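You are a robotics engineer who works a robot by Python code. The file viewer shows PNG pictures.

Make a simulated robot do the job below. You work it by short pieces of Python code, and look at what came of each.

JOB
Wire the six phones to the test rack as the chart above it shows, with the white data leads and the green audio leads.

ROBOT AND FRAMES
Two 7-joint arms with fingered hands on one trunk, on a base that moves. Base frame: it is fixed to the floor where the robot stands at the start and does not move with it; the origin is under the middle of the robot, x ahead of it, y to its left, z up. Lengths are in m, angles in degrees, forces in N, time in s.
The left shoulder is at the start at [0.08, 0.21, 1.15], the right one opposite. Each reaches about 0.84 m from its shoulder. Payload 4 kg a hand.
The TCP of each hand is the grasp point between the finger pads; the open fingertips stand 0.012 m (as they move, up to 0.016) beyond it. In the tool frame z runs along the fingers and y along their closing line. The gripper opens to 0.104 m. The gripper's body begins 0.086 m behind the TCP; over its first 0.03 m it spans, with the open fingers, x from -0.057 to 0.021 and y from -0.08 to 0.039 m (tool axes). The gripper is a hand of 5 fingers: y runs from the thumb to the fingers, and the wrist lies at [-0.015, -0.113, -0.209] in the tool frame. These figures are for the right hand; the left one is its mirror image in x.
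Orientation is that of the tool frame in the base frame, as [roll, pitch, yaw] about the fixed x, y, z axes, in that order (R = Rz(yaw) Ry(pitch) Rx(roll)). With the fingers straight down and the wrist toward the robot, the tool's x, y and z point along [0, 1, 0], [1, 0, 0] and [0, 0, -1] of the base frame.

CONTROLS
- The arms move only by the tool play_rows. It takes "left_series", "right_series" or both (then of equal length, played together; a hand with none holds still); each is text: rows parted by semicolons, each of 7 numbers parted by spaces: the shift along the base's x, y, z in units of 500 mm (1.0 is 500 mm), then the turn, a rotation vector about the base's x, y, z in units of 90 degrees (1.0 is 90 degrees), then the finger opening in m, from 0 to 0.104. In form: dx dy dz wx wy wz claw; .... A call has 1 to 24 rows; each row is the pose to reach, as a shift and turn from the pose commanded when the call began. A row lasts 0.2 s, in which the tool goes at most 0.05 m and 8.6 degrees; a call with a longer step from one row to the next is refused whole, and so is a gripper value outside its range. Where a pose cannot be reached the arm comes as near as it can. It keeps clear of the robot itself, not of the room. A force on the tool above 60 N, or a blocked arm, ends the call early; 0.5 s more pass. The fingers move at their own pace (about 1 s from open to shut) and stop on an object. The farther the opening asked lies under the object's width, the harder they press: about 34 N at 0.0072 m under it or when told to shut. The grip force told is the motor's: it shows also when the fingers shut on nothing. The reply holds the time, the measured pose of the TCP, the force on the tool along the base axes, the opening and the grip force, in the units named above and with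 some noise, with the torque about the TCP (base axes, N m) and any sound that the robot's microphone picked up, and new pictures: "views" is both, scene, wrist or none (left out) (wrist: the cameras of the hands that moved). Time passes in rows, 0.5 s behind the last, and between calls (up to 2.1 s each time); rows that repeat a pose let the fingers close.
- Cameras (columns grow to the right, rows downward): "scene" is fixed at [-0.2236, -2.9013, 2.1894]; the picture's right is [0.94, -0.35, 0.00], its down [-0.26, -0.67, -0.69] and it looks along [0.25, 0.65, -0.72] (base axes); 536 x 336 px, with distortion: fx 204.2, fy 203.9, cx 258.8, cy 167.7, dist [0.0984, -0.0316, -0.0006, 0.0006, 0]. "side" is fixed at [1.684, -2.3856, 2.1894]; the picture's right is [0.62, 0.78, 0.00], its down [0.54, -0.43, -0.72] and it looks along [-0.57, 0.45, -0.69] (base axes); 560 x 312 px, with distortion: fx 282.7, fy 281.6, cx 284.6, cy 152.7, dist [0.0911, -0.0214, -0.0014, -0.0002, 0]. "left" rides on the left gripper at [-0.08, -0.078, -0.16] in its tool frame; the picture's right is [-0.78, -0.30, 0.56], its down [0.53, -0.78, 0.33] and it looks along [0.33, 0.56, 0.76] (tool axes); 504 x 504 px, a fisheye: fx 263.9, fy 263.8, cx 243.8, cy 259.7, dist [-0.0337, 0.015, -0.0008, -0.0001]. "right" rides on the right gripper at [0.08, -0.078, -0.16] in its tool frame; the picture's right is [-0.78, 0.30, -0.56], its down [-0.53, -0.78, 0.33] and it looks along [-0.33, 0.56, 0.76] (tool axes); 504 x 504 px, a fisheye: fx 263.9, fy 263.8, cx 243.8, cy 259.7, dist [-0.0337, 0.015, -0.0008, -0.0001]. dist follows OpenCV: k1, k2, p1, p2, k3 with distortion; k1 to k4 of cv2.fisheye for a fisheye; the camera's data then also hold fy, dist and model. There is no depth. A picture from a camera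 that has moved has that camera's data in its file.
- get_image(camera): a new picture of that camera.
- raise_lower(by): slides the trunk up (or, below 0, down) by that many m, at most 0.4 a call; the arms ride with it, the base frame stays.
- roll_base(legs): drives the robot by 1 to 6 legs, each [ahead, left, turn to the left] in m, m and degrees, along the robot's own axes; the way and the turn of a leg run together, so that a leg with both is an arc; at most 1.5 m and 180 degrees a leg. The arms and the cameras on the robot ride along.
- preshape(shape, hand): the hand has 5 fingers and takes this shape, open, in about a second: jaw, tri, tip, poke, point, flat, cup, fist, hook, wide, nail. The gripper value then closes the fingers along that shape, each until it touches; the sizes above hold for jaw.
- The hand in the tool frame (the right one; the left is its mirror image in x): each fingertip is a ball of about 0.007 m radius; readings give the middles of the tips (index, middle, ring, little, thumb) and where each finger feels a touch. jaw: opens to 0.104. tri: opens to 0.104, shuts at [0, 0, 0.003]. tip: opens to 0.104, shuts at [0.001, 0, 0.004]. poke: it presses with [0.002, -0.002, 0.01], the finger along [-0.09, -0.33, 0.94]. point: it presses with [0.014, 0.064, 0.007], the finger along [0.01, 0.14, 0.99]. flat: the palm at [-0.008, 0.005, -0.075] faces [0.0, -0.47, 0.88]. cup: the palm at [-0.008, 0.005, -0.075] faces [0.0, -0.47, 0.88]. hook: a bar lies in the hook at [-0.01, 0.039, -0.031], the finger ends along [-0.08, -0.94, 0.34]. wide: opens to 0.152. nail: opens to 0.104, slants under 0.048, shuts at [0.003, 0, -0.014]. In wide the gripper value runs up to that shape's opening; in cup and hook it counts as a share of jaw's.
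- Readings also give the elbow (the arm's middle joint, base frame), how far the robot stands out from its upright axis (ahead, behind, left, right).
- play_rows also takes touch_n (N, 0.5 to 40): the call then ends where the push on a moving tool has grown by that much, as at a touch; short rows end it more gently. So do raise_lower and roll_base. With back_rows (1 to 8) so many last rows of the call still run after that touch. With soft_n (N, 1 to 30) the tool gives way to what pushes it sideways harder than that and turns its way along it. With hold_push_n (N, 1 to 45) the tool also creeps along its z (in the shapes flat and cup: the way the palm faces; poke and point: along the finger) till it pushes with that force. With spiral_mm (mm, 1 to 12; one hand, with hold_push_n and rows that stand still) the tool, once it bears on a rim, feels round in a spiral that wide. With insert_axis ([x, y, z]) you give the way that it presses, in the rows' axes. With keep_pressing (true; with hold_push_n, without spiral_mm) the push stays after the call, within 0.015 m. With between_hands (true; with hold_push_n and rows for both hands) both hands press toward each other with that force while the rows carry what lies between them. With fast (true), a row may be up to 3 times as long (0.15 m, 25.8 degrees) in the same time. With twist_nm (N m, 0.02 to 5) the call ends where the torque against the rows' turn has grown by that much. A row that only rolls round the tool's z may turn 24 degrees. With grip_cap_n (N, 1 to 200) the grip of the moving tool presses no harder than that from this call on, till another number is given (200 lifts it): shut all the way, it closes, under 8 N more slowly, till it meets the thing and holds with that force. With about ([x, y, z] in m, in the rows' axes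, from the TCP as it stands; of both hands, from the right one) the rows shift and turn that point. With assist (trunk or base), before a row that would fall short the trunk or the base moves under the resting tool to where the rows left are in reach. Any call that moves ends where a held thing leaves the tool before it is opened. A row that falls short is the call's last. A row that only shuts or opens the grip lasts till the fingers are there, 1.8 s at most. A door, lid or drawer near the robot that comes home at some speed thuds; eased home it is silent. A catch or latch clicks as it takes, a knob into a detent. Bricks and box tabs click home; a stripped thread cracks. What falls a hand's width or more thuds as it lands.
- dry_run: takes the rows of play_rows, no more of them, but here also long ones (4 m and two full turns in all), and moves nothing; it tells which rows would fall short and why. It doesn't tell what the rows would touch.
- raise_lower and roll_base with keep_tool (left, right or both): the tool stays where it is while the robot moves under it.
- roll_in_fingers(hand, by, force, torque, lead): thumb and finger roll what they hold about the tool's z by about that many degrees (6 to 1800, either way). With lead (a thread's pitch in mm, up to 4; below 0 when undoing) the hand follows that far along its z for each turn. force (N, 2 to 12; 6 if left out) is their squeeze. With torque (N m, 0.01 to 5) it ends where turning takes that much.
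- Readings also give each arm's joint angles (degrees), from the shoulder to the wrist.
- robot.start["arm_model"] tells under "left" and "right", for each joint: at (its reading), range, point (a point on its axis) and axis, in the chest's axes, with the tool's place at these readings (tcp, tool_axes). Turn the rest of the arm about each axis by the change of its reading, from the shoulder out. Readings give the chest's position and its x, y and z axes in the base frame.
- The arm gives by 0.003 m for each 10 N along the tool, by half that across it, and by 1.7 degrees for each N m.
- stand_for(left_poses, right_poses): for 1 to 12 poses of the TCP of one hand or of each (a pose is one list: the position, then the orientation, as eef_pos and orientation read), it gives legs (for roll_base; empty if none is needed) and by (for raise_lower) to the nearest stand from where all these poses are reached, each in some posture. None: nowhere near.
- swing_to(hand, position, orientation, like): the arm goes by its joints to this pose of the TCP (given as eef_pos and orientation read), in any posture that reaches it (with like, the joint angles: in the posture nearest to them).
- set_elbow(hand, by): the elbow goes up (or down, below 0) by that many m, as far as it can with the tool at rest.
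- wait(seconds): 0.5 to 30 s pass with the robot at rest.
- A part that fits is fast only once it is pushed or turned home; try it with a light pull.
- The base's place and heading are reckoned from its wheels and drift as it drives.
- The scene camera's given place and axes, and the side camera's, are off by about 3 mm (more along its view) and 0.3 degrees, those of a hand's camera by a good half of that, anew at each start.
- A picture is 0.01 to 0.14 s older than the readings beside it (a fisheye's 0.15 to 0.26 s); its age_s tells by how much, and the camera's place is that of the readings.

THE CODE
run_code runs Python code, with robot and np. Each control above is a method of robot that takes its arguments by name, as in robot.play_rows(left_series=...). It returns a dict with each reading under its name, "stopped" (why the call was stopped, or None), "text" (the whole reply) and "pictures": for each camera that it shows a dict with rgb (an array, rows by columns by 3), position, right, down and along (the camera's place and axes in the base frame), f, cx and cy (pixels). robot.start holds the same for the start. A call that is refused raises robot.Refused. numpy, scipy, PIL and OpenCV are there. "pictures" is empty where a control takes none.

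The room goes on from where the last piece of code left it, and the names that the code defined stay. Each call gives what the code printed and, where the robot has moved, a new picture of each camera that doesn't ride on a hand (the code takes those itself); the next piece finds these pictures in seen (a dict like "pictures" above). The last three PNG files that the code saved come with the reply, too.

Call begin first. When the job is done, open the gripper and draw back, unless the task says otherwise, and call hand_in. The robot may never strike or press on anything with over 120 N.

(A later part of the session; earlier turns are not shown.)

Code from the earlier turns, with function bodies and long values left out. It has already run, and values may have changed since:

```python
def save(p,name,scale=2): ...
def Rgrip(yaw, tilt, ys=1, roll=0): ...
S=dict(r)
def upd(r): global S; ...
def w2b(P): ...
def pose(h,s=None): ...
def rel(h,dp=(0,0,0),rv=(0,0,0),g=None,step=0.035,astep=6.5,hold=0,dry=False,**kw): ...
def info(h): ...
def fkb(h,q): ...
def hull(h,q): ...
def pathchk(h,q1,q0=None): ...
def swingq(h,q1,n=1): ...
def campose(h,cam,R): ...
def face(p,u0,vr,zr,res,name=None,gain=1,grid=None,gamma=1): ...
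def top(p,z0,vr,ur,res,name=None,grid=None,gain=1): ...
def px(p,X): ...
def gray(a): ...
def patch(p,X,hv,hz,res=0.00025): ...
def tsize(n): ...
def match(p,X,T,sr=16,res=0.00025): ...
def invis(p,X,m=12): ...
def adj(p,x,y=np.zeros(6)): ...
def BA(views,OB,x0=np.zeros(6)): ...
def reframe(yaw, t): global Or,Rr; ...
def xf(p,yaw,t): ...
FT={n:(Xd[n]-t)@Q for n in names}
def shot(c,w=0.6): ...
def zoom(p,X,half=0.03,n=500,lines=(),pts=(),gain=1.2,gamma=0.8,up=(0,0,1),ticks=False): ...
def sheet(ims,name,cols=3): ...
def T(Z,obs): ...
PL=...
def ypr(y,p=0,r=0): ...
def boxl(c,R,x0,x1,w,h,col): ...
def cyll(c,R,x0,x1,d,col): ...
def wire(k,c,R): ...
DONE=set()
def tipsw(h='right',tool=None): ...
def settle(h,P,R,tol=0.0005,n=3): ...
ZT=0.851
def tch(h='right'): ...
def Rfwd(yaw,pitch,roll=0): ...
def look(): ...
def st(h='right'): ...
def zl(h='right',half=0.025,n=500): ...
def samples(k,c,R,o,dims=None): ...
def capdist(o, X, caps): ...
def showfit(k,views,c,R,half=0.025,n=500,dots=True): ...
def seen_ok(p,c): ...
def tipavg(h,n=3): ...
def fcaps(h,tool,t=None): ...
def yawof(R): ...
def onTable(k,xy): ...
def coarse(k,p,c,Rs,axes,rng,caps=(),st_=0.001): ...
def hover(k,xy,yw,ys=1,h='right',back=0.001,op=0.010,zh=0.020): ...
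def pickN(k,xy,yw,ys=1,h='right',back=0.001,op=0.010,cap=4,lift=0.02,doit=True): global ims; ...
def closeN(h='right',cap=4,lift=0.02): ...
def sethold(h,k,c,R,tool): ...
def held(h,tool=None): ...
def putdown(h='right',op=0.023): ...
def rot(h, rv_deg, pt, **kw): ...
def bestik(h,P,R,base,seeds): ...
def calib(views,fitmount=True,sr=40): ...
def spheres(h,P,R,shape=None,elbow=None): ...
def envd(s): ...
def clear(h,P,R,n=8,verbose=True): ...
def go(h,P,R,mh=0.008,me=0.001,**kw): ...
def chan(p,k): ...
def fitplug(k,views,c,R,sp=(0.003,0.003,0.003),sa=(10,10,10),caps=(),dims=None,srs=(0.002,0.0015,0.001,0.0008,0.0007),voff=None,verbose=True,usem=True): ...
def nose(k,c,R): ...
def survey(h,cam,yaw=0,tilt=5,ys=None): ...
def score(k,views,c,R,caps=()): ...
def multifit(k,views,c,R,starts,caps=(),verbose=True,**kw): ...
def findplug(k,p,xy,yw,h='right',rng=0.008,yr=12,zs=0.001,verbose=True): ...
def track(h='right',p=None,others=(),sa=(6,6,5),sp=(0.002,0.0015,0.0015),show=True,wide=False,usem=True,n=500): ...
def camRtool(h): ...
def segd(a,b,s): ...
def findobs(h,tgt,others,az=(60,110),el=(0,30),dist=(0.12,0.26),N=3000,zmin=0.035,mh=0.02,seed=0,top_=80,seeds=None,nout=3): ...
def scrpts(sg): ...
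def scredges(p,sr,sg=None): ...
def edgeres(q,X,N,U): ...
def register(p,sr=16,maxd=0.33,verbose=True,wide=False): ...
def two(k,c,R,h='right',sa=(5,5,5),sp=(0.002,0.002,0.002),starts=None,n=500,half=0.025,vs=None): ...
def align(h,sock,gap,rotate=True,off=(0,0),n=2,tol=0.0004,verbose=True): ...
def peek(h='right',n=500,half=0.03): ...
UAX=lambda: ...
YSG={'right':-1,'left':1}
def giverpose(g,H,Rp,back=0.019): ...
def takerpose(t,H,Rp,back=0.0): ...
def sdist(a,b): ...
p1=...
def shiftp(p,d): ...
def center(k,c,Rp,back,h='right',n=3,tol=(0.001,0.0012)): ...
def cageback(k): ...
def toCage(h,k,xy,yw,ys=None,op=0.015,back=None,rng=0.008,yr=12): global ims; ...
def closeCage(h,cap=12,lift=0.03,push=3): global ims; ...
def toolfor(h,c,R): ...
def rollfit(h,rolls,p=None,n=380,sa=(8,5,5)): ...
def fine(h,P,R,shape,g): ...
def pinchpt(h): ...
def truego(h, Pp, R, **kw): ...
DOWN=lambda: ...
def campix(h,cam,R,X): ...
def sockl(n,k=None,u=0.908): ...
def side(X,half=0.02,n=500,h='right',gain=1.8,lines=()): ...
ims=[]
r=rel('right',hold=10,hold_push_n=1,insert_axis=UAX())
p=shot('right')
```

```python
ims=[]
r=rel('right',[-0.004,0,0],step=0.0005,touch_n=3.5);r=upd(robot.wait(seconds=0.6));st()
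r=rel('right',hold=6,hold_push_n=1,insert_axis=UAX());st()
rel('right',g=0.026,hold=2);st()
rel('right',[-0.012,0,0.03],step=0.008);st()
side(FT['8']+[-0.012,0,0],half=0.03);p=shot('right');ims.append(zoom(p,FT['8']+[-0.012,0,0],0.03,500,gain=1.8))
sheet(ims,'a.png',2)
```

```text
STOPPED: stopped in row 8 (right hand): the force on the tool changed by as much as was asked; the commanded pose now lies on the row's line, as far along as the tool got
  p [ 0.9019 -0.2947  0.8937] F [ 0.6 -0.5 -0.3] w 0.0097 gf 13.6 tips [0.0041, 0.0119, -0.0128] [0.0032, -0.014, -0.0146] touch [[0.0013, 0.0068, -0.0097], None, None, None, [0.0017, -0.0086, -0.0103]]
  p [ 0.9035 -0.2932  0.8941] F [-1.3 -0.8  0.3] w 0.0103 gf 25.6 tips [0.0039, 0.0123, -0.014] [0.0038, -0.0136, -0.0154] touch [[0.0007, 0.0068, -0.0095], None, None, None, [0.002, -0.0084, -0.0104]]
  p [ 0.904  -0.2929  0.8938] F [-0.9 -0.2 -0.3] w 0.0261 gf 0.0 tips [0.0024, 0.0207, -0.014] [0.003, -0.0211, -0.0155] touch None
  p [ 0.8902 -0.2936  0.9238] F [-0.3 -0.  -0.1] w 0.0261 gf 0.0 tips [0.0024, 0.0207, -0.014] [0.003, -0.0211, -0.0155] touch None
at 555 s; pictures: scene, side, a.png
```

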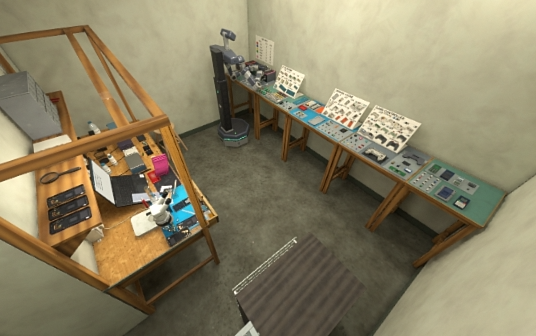

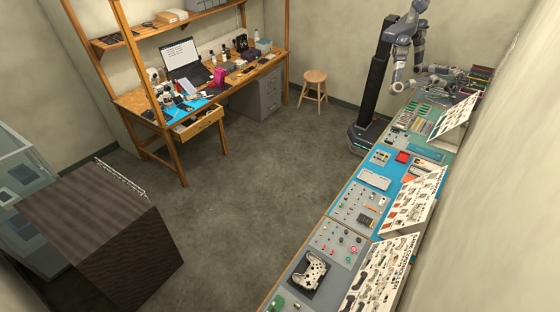

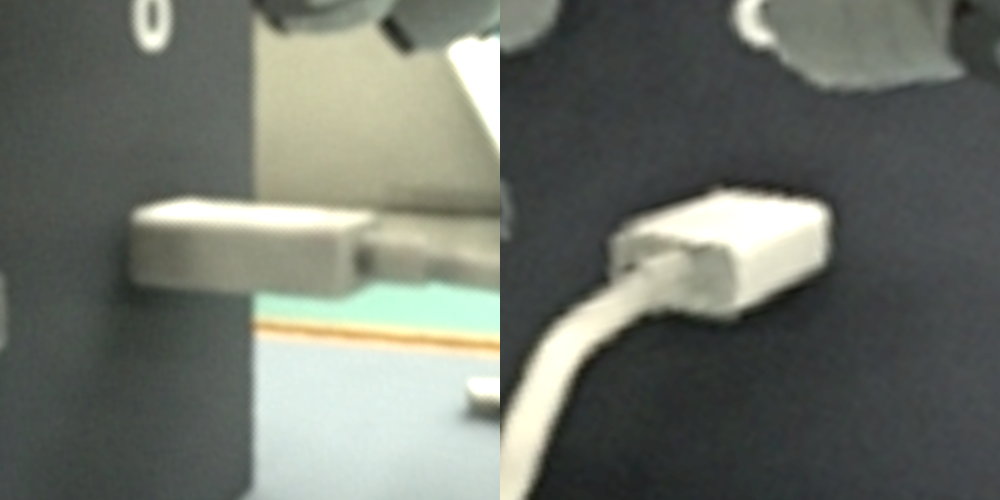

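```python
DONE.add('8')
q=side.q;q['abs']=True;c0=FT['8']+[-PL['A']['L']/2,0,0];ims=[]
c,R=fitplug('A',[q,register(p)],c0,np.eye(3),sp=(0.002,0.0003,0.0003),sa=(1,1,1),voff=[1e-5,0.002]);ims+=showfit('A',[q,p],c,R);sheet(ims,'b.png',2)
P,R=pose('left');go('left',P+[0,0.03,0.05],R);go('left',np.array([0.898,0.029,1.10]),Rgrip(0,70,-1))
rel('right',[-0.04,0,0.06])
p1=survey('right',(0.72,-0.27,1.10));p1=register(p1)
top(p1,ZT+0.004,(-0.45,0.05),(0.58,0.92),0.0005,'a.png',0.05,gain=1.2)
```

```text
reg right 3 0 dTCP mm [ 0.4 -1.7  0.6] drot [-0.05  0.   -0.  ] med 0.31
fit A c [ 0.8947 -0.2969  0.8981] ypr [-2.1 -0.5 -0.9] n 142 inl 96 sd mm [0.2 0.3 0.1] sd rpy [0.4 0.2 0.5]
  clear left {'hand': -0.004}
Traceback (most recent call last):
  File "code96", line 5, in <module>
    P,R=pose('left');go('left',P+[0,0.03,0.05],R);go('left',np.array([0.898,0.029,1.10]),Rgrip(0,70,-1))
                     ~~^^^^^^^^^^^^^^^^^^^^^^^^^^
  File "code48", line 33, in go
    if m['hand']<mh or min(v for k,v in m.items() if k!='hand')<me: raise RuntimeError('too close')
                                                                    ^^^^^^^^^^^^^^^^^^^^^^^^^^^^^^^
RuntimeError: too close
at 555 s; pictures: b.png
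```

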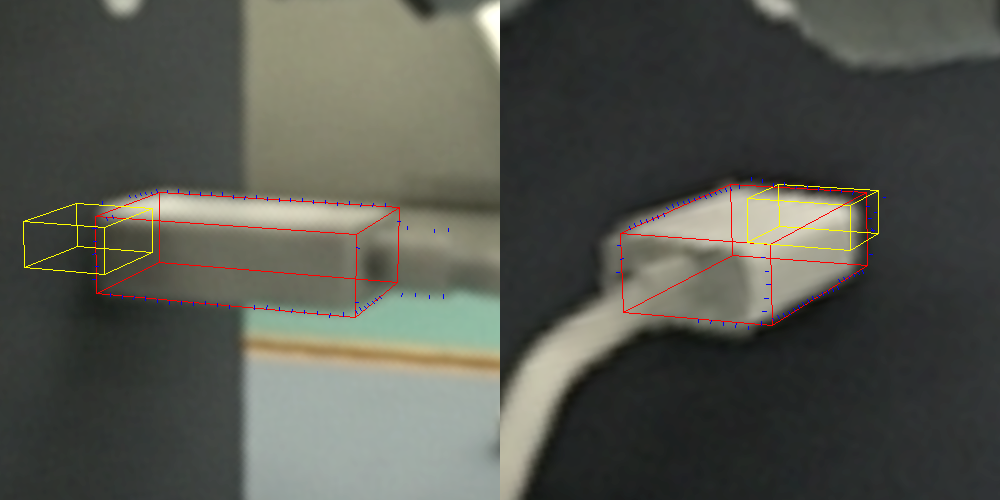

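```python
P,R=pose('left');go('left',P+[0,0.08,0.0],R,mh=-0.005);go('left',np.array([0.898,0.029,1.10]),Rgrip(0,70,-1))
rel('right',[-0.04,0,0.06])
p1=survey('right',(0.72,-0.27,1.10));p1=register(p1)
top(p1,ZT+0.004,(-0.45,0.05),(0.58,0.92),0.0005,'a.png',0.05,gain=1.2)
```

```text
clear left {'hand': -0.008}
Traceback (most recent call last):
  File "code97", line 2, in <module>
    P,R=pose('left');go('left',P+[0,0.08,0.0],R,mh=-0.005);go('left',np.array([0.898,0.029,1.10]),Rgrip(0,70,-1))
                     ~~^^^^^^^^^^^^^^^^^^^^^^^^^^^^^^^^^^^
  File "code48", line 33, in go
    if m['hand']<mh or min(v for k,v in m.items() if k!='hand')<me: raise RuntimeError('too close')
                                                                    ^^^^^^^^^^^^^^^^^^^^^^^^^^^^^^^
RuntimeError: too close
at 555 s; pictures: none, as the robot has not moved
```

```python
def nearest():
    a=spheres('left',*pose('left'),elbow=w2b(S['left_elbow']));b=spheres('right',*pose('right'),elbow=w2b(S['right_elbow']))
    d=np.linalg.norm(a[:,None,:3]-b[None,:,:3],axis=2)-a[:,None,3]-b[None,:,3];i,j=np.unravel_index(d.argmin(),d.shape);print(d.min(),i,len(a),a[i].round(3),j,b[j].round(3))
nearest();info('left');info('right')
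```

```text
-0.009189260520636651 63 93 [ 0.872 -0.262  1.011  0.018] 57 [ 0.862 -0.272  1.     0.009]
left p [ 0.9718 -0.2737  1.0271] z [ 0.956 -0.26   0.139] y [-0.263 -0.965  0.   ] q [-7.5, 25.7, -11.8, 78.0, 86.5, -32.2, -170.5] elb [ 0.53 -0.01  0.93] F [0.  0.  0.1] w 0.0276 gf 0.1
right p [ 0.8923 -0.2939  0.9243] z [ 0.837 -0.013 -0.546] y [0.039 0.999 0.037] q [57.7, 48.3, -93.5, 101.8, 44.9, -29.6, -63.1] elb [ 0.51 -0.62  1.01] F [-0.  -0.1 -0.2] w 0.0261 gf 0.0
at 555 s; pictures: none, as the robot has not moved
```

```python
rel('left',[0.003,0.03,0.04],step=0.01);st('left');st();nearest()
go('left',np.array([0.898,0.029,1.10]),Rgrip(0,70,-1))
rel('right',[-0.04,0,0.06])
p1=survey('right',(0.72,-0.27,1.10));p1=register(p1)
top(p1,ZT+0.004,(-0.45,0.05),(0.58,0.92),0.0005,'a.png',0.05,gain=1.2)
```

```text
p [ 0.9739 -0.2428  1.0682] F [-0.6 -0.6 -0.8] w 0.0276 gf 0.0 tips [-0.0014, 0.0203, 0.0038] [0.0001, -0.0215, 0.0027] touch None
  p [ 0.8923 -0.2938  0.9244] F [ 0.9 -0.3 -0.7] w 0.0261 gf 0.0 tips [0.0024, 0.0207, -0.014] [0.003, -0.0211, -0.0155] touch None
0.028697798746174764 62 93 [ 0.879 -0.246  1.053  0.018] 60 [ 0.843 -0.265  1.016  0.009]
reg right 5 13 dTCP mm [ 0.2 -1.7 -0.9] drot [ 0.03  0.01 -0.04] med 0.22
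at 563 s; pictures: scene, side, a.png
```

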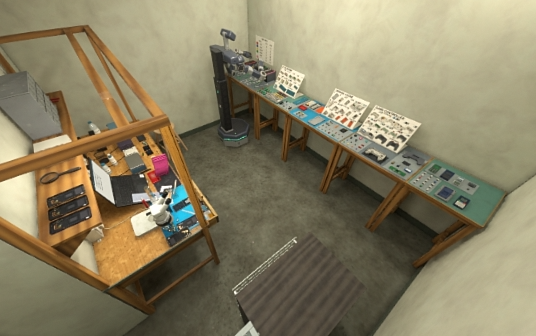

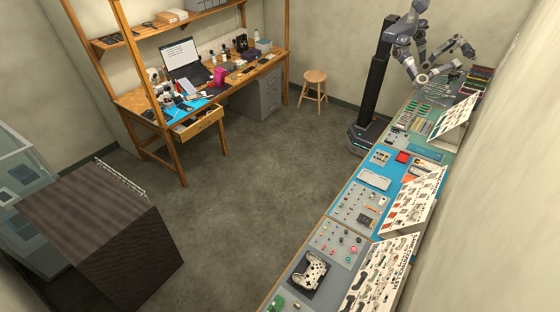

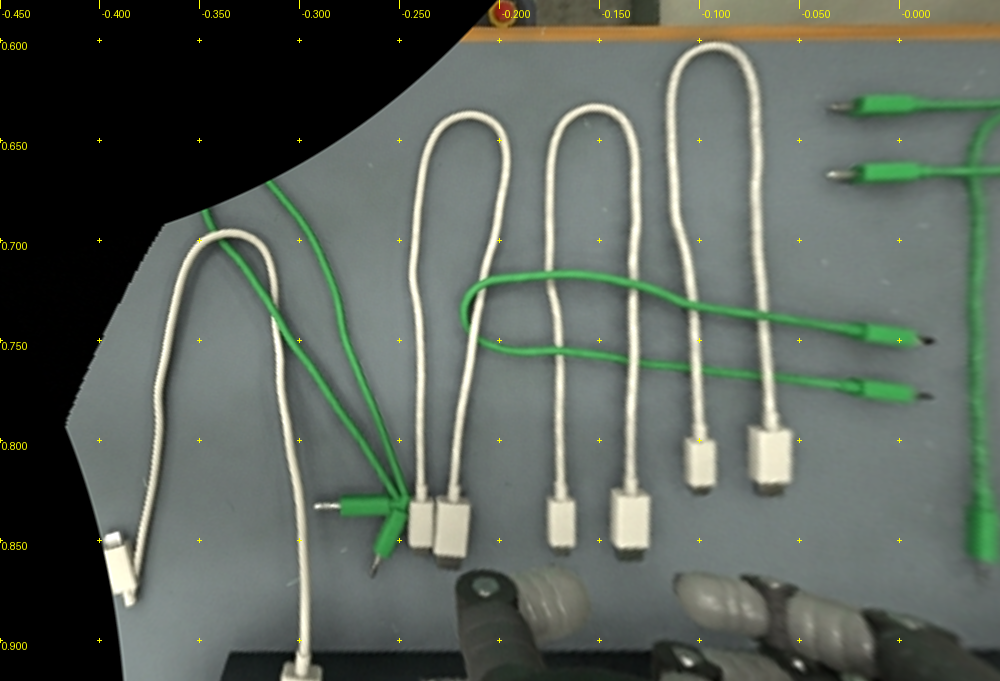

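```python
def grabCord(h,xy,yw,ys=None,op=0.014,cap=6,zh=0.03):
    ys=ys or YSG[h];R=Rgrip(yw,0,ys)
    if S[h+'_shape']!='nail': upd(robot.preshape(shape='nail',hand=h))
    truego(h,[xy[0],xy[1],ZT+0.0073+zh],R,g=op);truego(h,[xy[0],xy[1],ZT+0.0073+0.008],R,hold=1)
    rel(h,[0,0,-0.016],step=0.002,touch_n=3);st(h);zl(h,0.04)
    rel(h,g=0,hold=4,hold_push_n=3,grip_cap_n=cap);st(h);rel(h,[0,0,0.004],step=0.004)
ims=[];print(YSG)
grabCord('right',(0.823,-0.3745),-6)
zl('right',0.04)
r=rel('right',[-0.075,0.005,0],step=0.01);st();zl('right',0.06)
sheet(ims,'a.png')
```

```text
{'right': -1, 'left': 1}
NOT REACHED right hand would fall short: row 18, 19, 20, 21, 22, 23, 24 (row 18: joint 6, 7 at its end (1 is at the shoulder); short by 0.003 m and 2.0 degrees; another posture of the arm reaches the last pose; with assist the robot looks for a place from which the rows are in reach)
Traceback (most recent call last):
  File "code100", line 9, in <module>
    grabCord('right',(0.823,-0.3745),-6)
    ~~~~~~~~^^^^^^^^^^^^^^^^^^^^^^^^^^^^
  File "code100", line 5, in grabCord
    truego(h,[xy[0],xy[1],ZT+0.0073+zh],R,g=op);truego(h,[xy[0],xy[1],ZT+0.0073+0.008],R,hold=1)
    ~~~~~~^^^^^^^^^^^^^^^^^^^^^^^^^^^^^^^^^^^^^
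  File "code78", line 6, in truego
    return go(h,np.array(Pp)-R@pinchpt(h)-OFF[h],R,**kw)
  File "code48", line 35, in go
    if 'every' not in d: print('NOT REACHED',d);raise RuntimeError(d)
                                                ^^^^^^^^^^^^^^^^^^^^^
RuntimeError: right hand would fall short: row 18, 19, 20, 21, 22, 23, 24 (row 18: joint 6, 7 at its end (1 is at the shoulder); short by 0.003 m and 2.0 degrees; another posture of the arm reaches the last pose; with assist the robot looks for a place from which the rows are in reach)
at 563 s; pictures: scene, side
```

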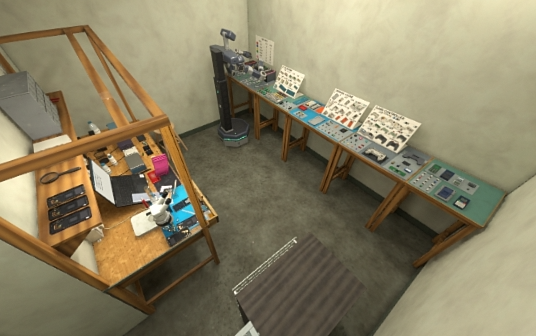

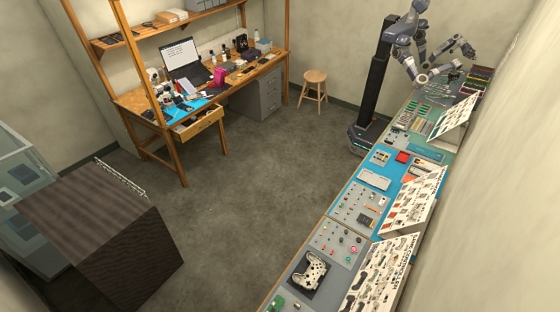

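```python
YSG={'right':1,'left':-1}
ims=[]
grabCord('right',(0.823,-0.3745),-6)
zl('right',0.04)
r=rel('right',[-0.075,0.005,0],step=0.01);st();zl('right',0.06)
sheet(ims,'a.png')
```

```text
clear right {'table': 0.006}
STOPPED: stopped in row 6 (right hand): the force on the tool changed by as much as was asked; the commanded pose now lies on the row's line, as far along as the tool got
  p [ 0.8253 -0.3721  0.8435] F [-0.1  0.2  0.6] w 0.014 gf 0.0 tips [0.0035, 0.0141, -0.0141] [0.0023, -0.0155, -0.015] touch [[0.006, 0.0122, -0.0079], None, None, None, None]
  p [ 0.826  -0.3708  0.8441] F [-0.2  0.4  2.8] w 0.0 gf 6.4 tips [0.0042, 0.0039, -0.0136] [0.0023, -0.009, -0.0137] touch [[0.0072, 0.0079, -0.0061], None, None, None, None]
  p [ 0.7517 -0.3651  0.8455] F [-0.3 -1.1 -0.9] w 0.0 gf 6.1 tips [0.0042, 0.0039, -0.0136] [0.0023, -0.009, -0.0137] touch None
at 574 s; pictures: scene, side, a.png
```

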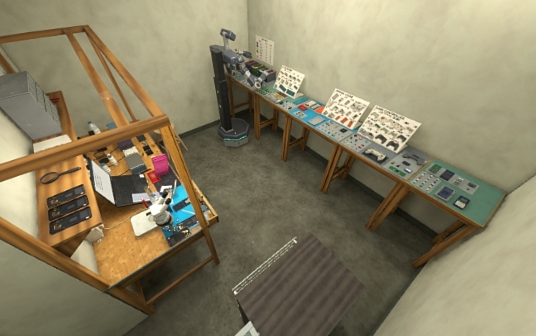

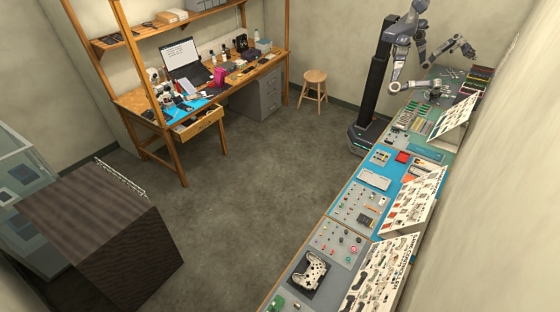

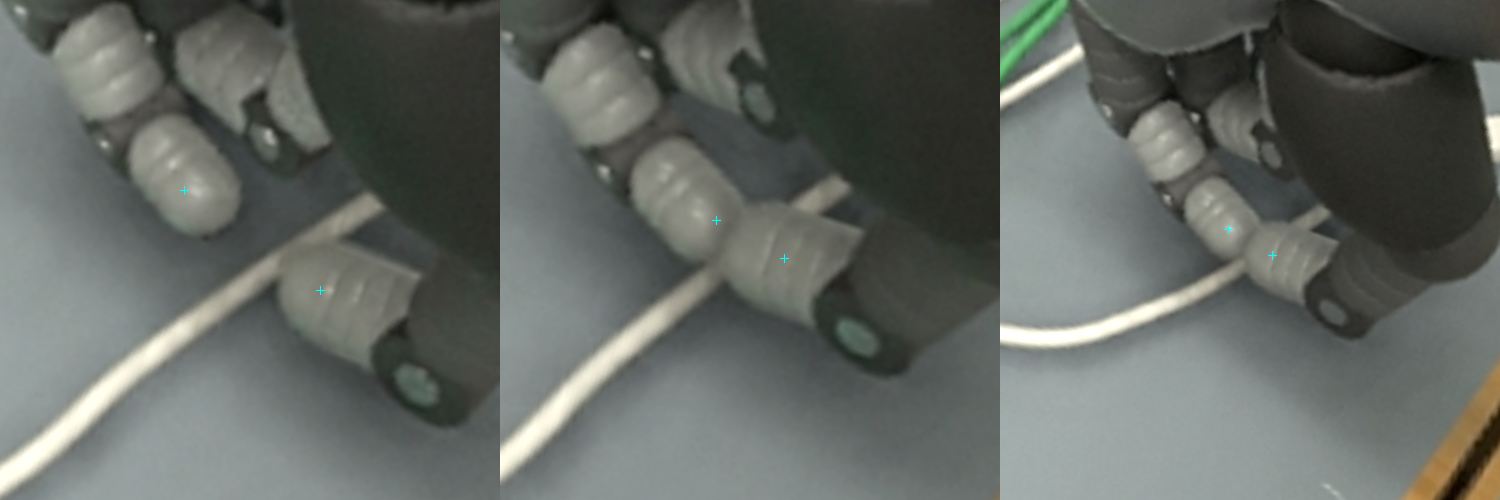

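```python
ims=[]
rel('right',[0,0,0.01]);R=Rgrip(-6,0,1)
truego('right',[0.822,-0.3745-0.013,ZT+0.0073+0.011],R,hold=1)
rel('right',[0,0,-0.014],step=0.002,touch_n=2);st();zl('right',0.05)
r=rel('right',[-0.075,0.005,0],step=0.008,hold_push_n=2);st();zl('right',0.06)
rel('right',[0,0,0.06]);p=shot('right');ims.append(zoom(p,[0.80,-0.37,ZT],0.12,500))
sheet(ims,'a.png')
```

```text
clear right {'table': 0.008, 'board': 0.018, 'bits': 0.018}
STOPPED: stopped in row 7 (right hand): the force on the tool changed by as much as was asked; the commanded pose now lies on the row's line, as far along as the tool got
  p [ 0.8255 -0.3844  0.8439] F [-0.1  0.3  1. ] w 0.0 gf 6.4 tips [0.0042, 0.0039, -0.0136] [0.0023, -0.009, -0.0137] touch [[0.0068, 0.0074, -0.0065], None, None, None, None]
  p [ 0.7512 -0.381   0.8446] F [ 1.  -0.2  1.3] w 0.0 gf 6.1 tips [0.0042, 0.0039, -0.0136] [0.0023, -0.009, -0.0137] touch [[0.0064, 0.0075, -0.0057], None, None, None, None]
at 583 s; pictures: scene, side, a.png
```

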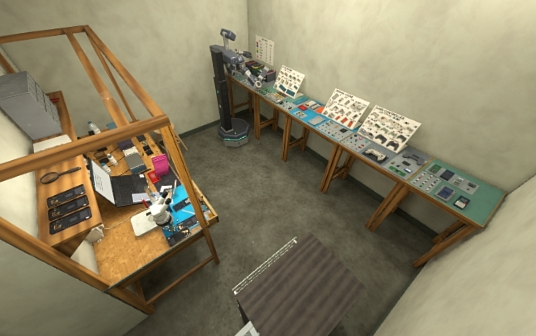

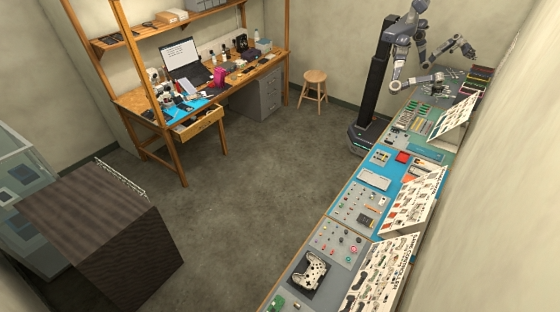

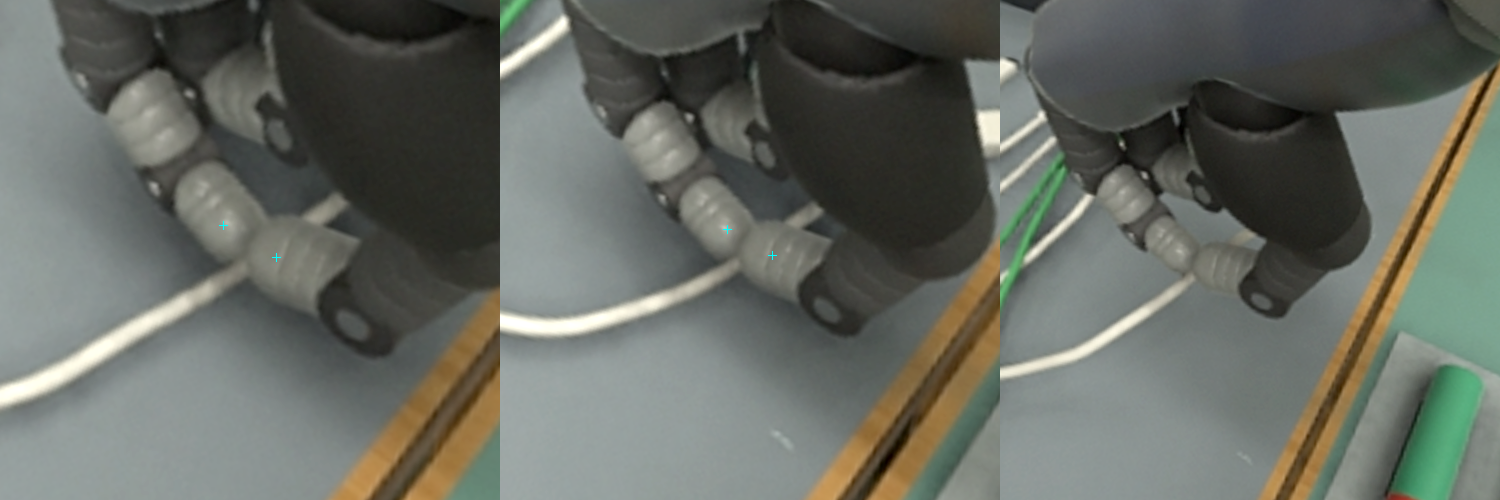

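```python
ims=[]
go('left',np.array([0.86,-0.10,1.12]),Rgrip(-20,50,-1))
q=register(shot('left'));save(q,'l.png');ims.append(zoom(q,[0.80,-0.37,ZT],0.12,700));sheet(ims,'a.png')
```

```text
reg left 5 0 dTCP mm [ 1.   1.  -0.5] drot [ 0.04 -0.01 -0.  ] med 0.17
at 587 s; pictures: scene, side, l.png, a.png
```

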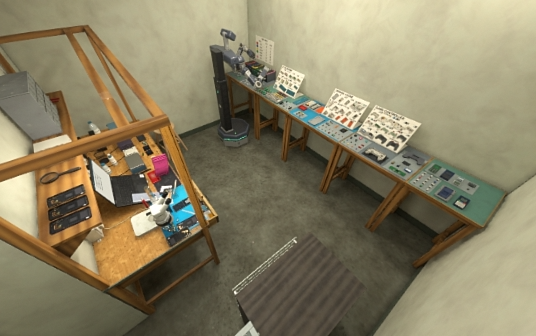

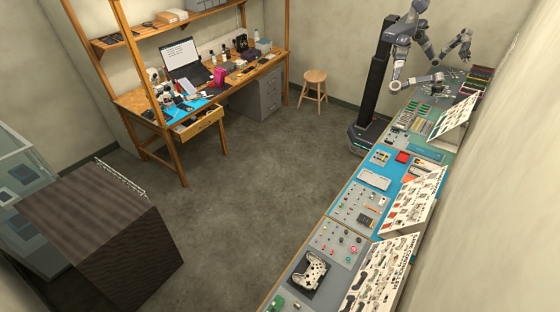

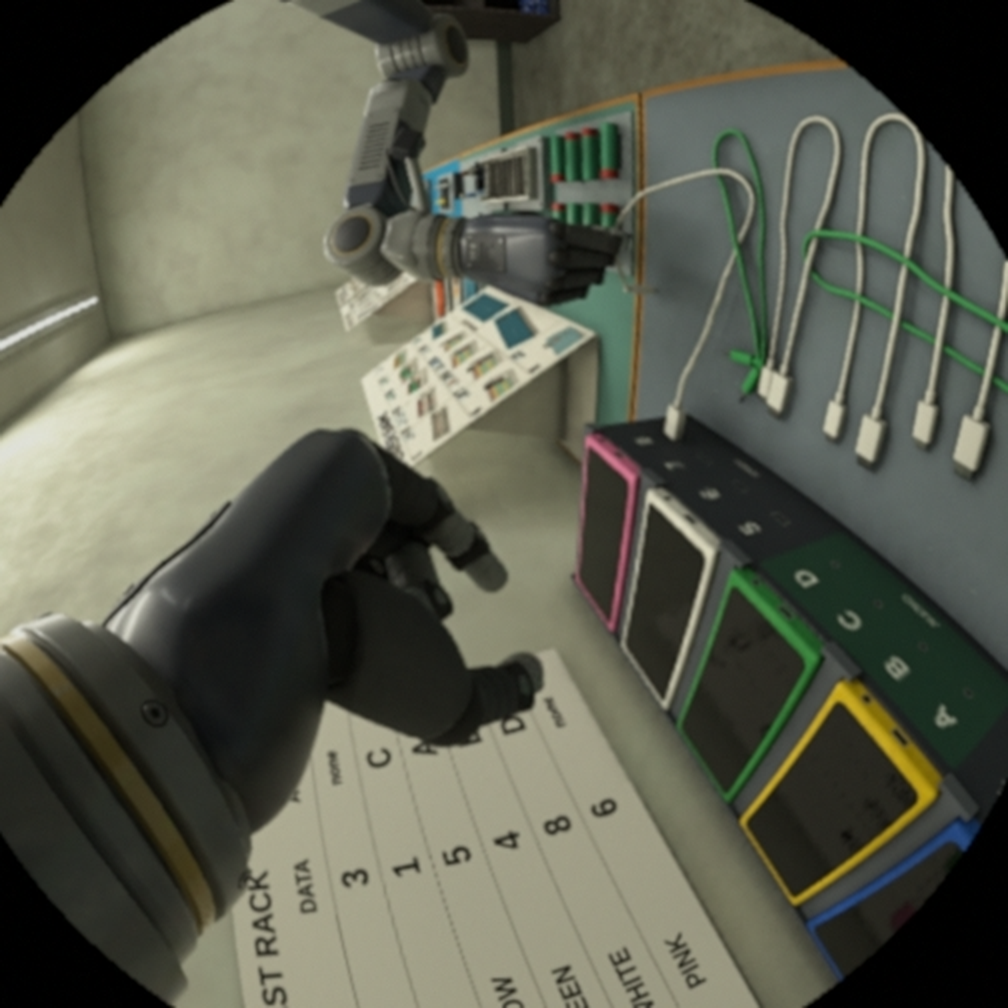

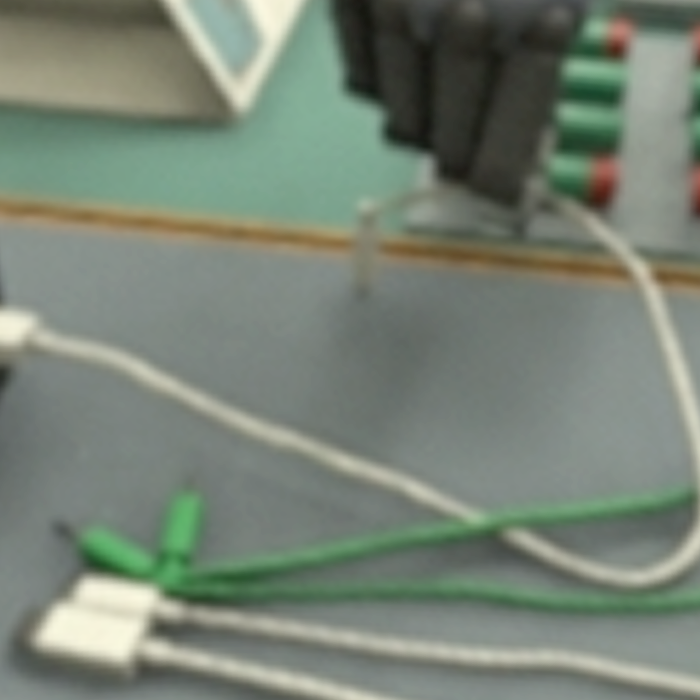

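```python
ims=[]
def lv(X=(0.79,-0.37,ZT),half=0.09,n=500):
    q=shot('left',0.5);ims.append(zoom(q,X,half,n));return q
rel('right',[0,0.012,-0.02],step=0.01);lv()
rel('right',[-0.02,0.004,-0.015],step=0.008);lv()
rel('right',[-0.02,0.004,-0.02],step=0.008);lv()
sheet(ims,'a.png')
```

```text
at 591 s; pictures: scene, side, a.png
```

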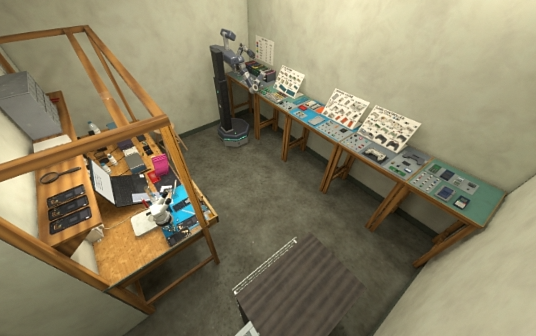

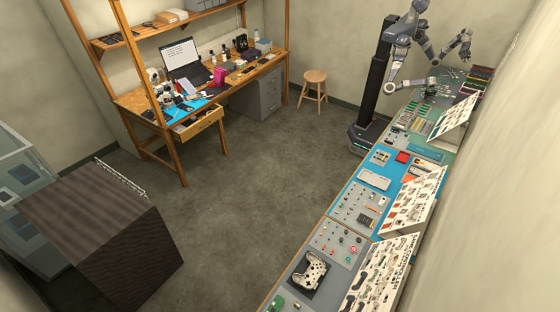

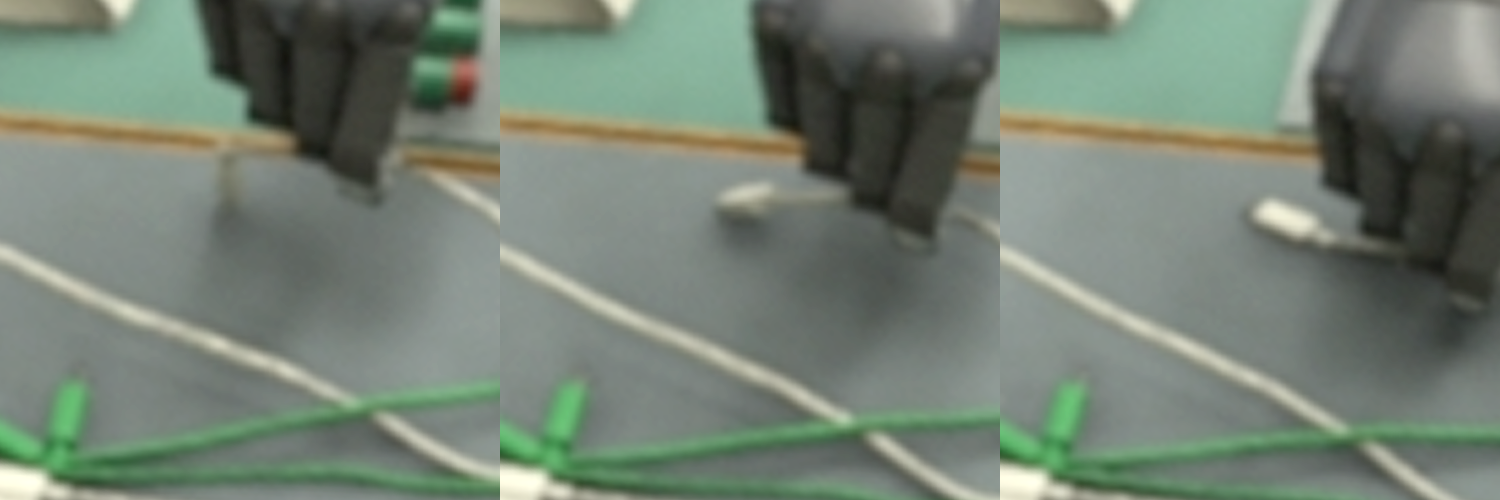

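```python
ims=[]
rel('right',[0,0,-0.004],step=0.002,touch_n=2);rel('right',g=0.02,hold=2);rel('right',[0,0,0.04],step=0.01)
p1=register(survey('right',(0.72,-0.38,1.07)))
top(p1,ZT+0.004,(-0.45,-0.2),(0.62,0.87),0.0004,'b.png',0.02,gain=1.2)
```

```text
register: too few 0 0
at 597 s; pictures: scene, side, b.png
```

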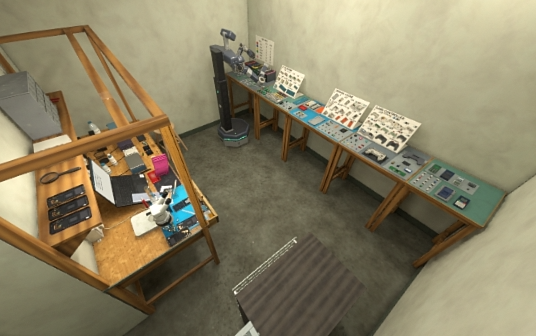

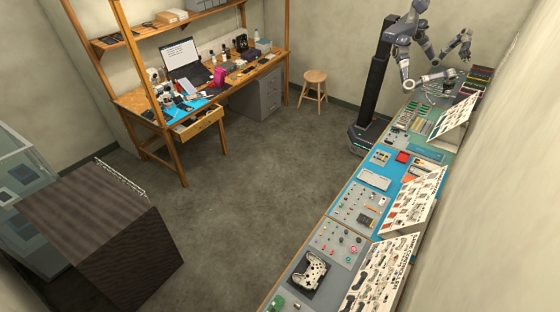

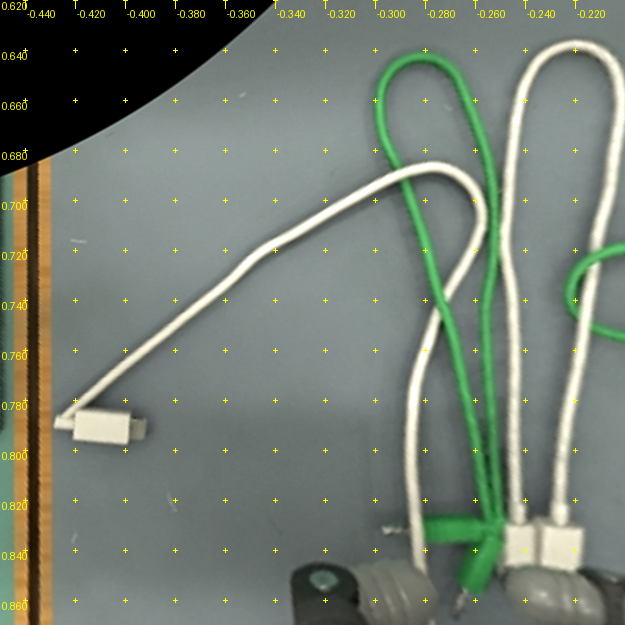

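```python
ims=[]
grabCord('right',(0.757,-0.391),-40)
rel('right',[0,0,0.04],step=0.01);lv()
rel('right',[0.0,0.035,0],step=0.01);lv()
d=ypr(-40)[:,0]
rel('right',-d*0.012+[0,0,-0.015],step=0.008);lv()
rel('right',-d*0.02+[0,0,-0.024],step=0.008);lv()
sheet(ims,'a.png')
```

```text
clear right {'table': 0.006}
STOPPED: stopped in row 6 (right hand): the force on the tool changed by as much as was asked; the commanded pose now lies on the row's line, as far along as the tool got
  p [ 0.7588 -0.3922  0.8423] F [ 0.1 -1.2  1.4] w 0.0147 gf 0.2 tips [0.0026, 0.0143, -0.0141] [0.0029, -0.0157, -0.015] touch [[0.0059, 0.0115, -0.0068], None, None, None, None]
  p [ 0.7581 -0.3904  0.8441] F [-0.1  0.7  3. ] w 0.0001 gf 5.6 tips [0.0036, 0.0035, -0.0127] [0.0022, -0.0094, -0.0133] touch [[0.0077, 0.0083, -0.0057], None, None, None, None]
at 612 s; pictures: scene, side, a.png
```

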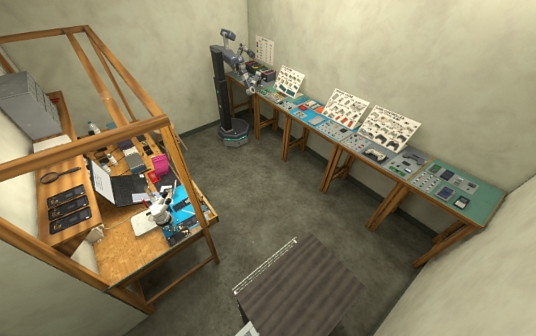

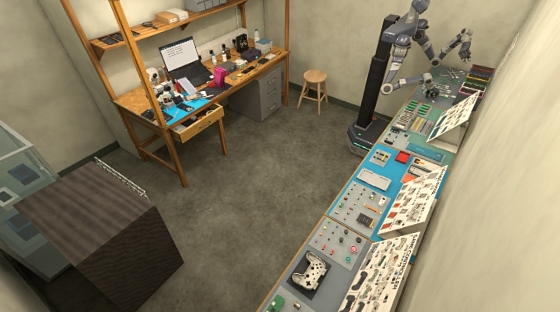

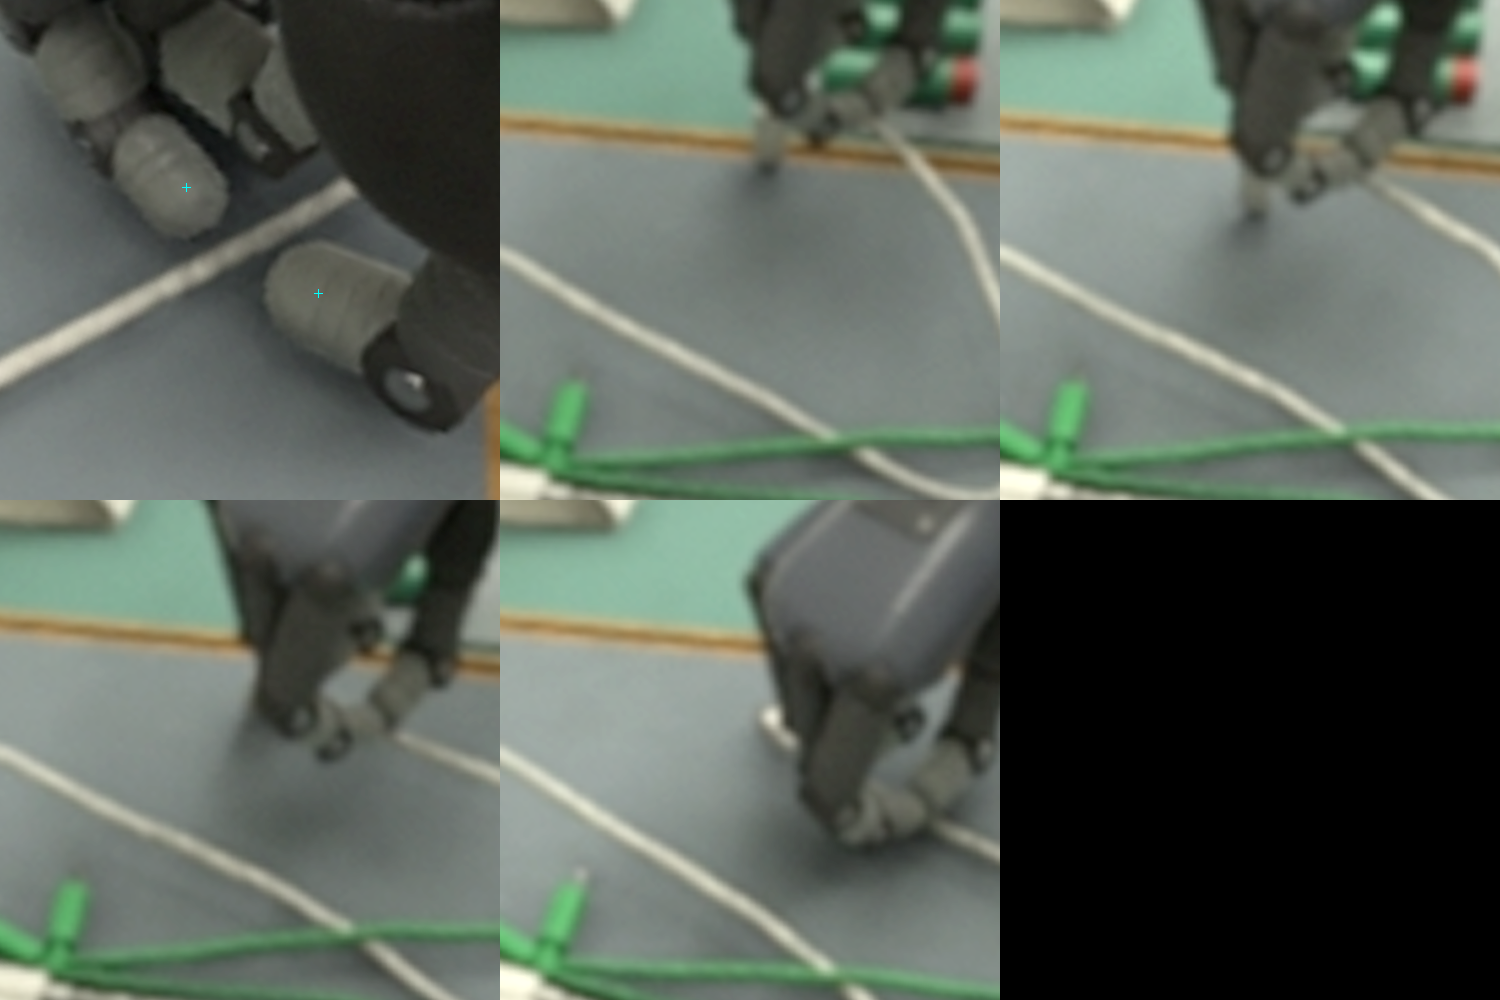

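```python
ims=[]
rel('right',[0,0,-0.008],step=0.002,touch_n=2);rel('right',g=0.016,hold=2);lv();rel('right',[0,0,0.04],step=0.01);lv();sheet(ims,'a.png')
p1=register(survey('right',(0.70,-0.38,1.05)))
top(p1,ZT+0.004,(-0.45,-0.2),(0.62,0.87),0.0004,'b.png',0.02,gain=1.2)
```

```text
STOPPED: stopped in row 4 (right hand): the force on the tool changed by as much as was asked; the commanded pose now lies on the row's line, as far along as the tool got
register: too few 0 0
at 619 s; pictures: scene, side, a.png, b.png
```

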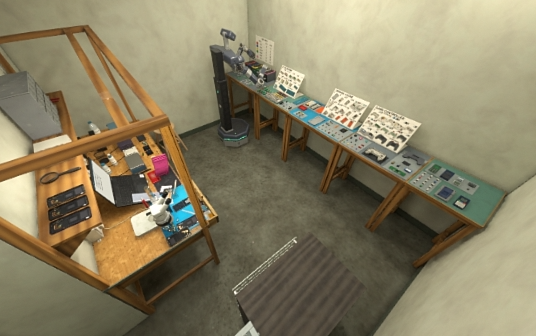

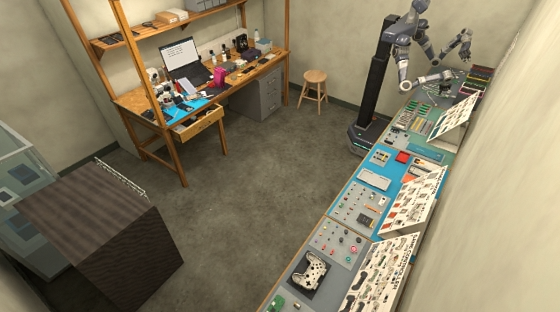

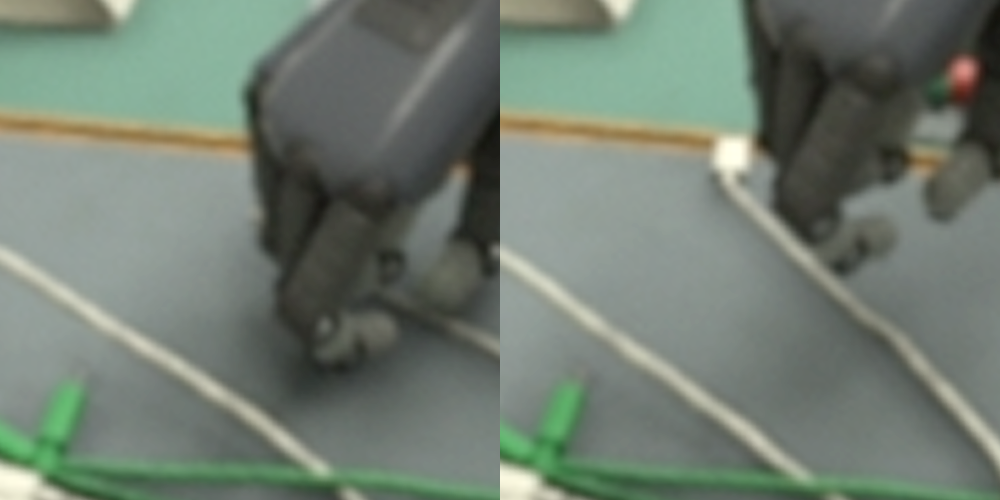

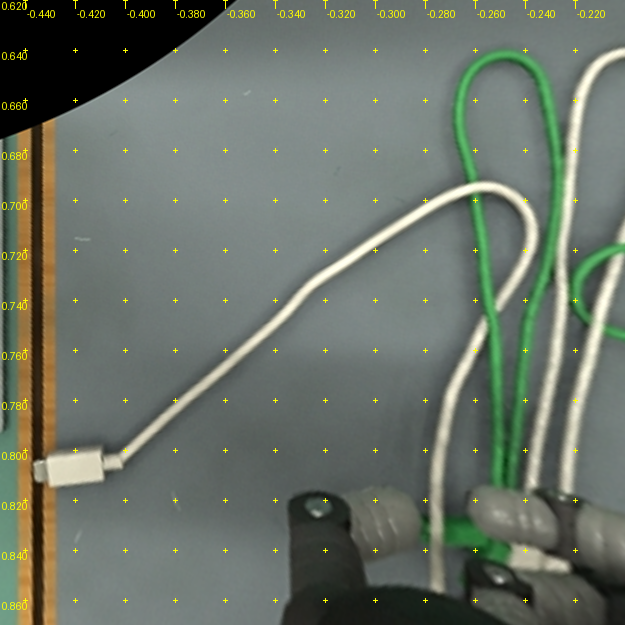

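```python
go('left',np.array([0.898,0.06,1.12]),Rgrip(0,70,-1))
upd(robot.preshape(shape='tip',hand='right'));rel('right',g=0.0,grip_cap_n=5)
p1=register(survey('right',(0.74,-0.21,1.07),yaw=0,tilt=15))
top(p1,ZT+0.005,(-0.32,0.0),(0.66,0.92),0.0003,'a.png',0.02,gain=1.2)
```

```text
reg right 6 19 dTCP mm [-1.  -2.4  1.2] drot [-0.08 -0.   -0.19] med 0.23
at 629 s; pictures: scene, side, a.png
```

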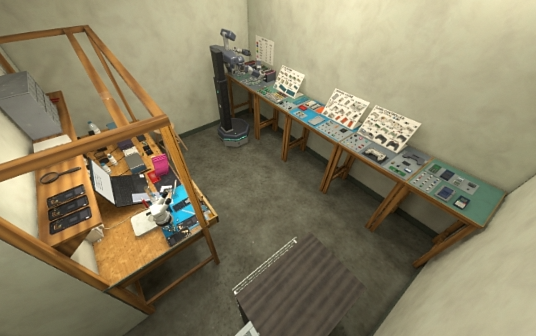

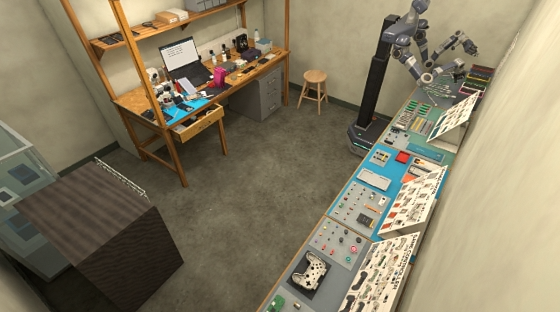

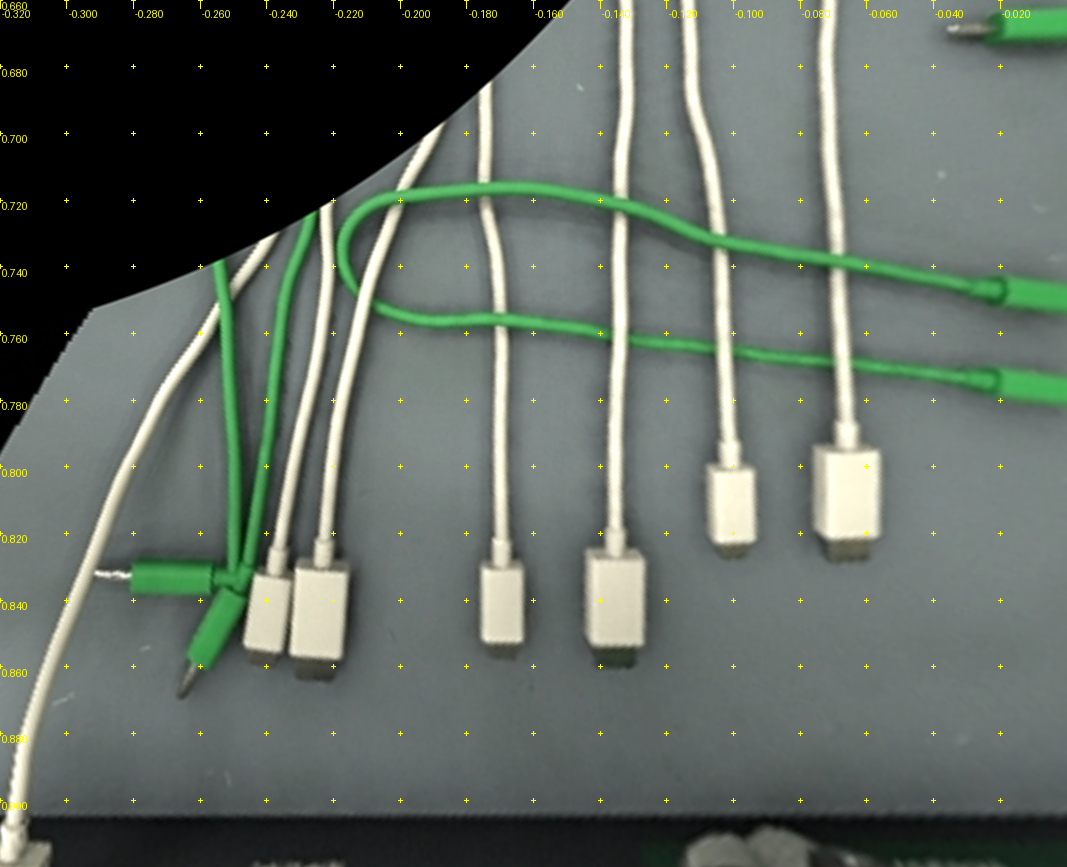

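```python
def pressdrag(h,xy,yw,d,ztop,f=1.5,turn=0):
    # shut fingertips along the plug's axis (yaw yw), pressed on its top
    if S[h+'_shape']!='tip': upd(robot.preshape(shape='tip',hand=h))
    R=Rgrip(yw-90 if h=='right' else yw+90,0,YSG[h])
    truego(h,[xy[0],xy[1],ztop+0.0084+0.03],R,g=0.0,grip_cap_n=5);truego(h,[xy[0],xy[1],ztop+0.0084+0.006],R,hold=1);zl(h,0.04)
    rel(h,[0,0,-0.014],step=0.002,touch_n=1.5);st(h)
    rel(h,[d[0],d[1],0],np.radians([0,0,turn]),step=0.005,astep=5,hold_push_n=f);st(h);zl(h,0.04)
    rel(h,[0,0,0.04],step=0.01);zl(h,0.07)
ims=[]
pressdrag('right',(0.840,-0.1695),0,(0,-0.029),ZT+0.0062)
sheet(ims,'a.png')
```

```text
clear right {'rack': 0.009}
  clear right {'rack': 0.017, 'table': 0.011}
STOPPED: stopped in row 4 (right hand): the force on the tool changed by as much as was asked; the commanded pose now lies on the row's line, as far along as the tool got
  p [ 0.842  -0.1678  0.8698] F [-0.1  0.   0.8] w 0.0 gf 5.0 tips [0.0026, 0.0037, 0.0032] [0.0007, -0.0071, 0.0029] touch None
  p [ 0.8411 -0.1979  0.8662] F [-0.5 -0.4 -1.3] w 0.0 gf 5.5 tips [0.0026, 0.0037, 0.0032] [0.0007, -0.0071, 0.0029] touch None
at 639 s; pictures: scene, side, a.png
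```

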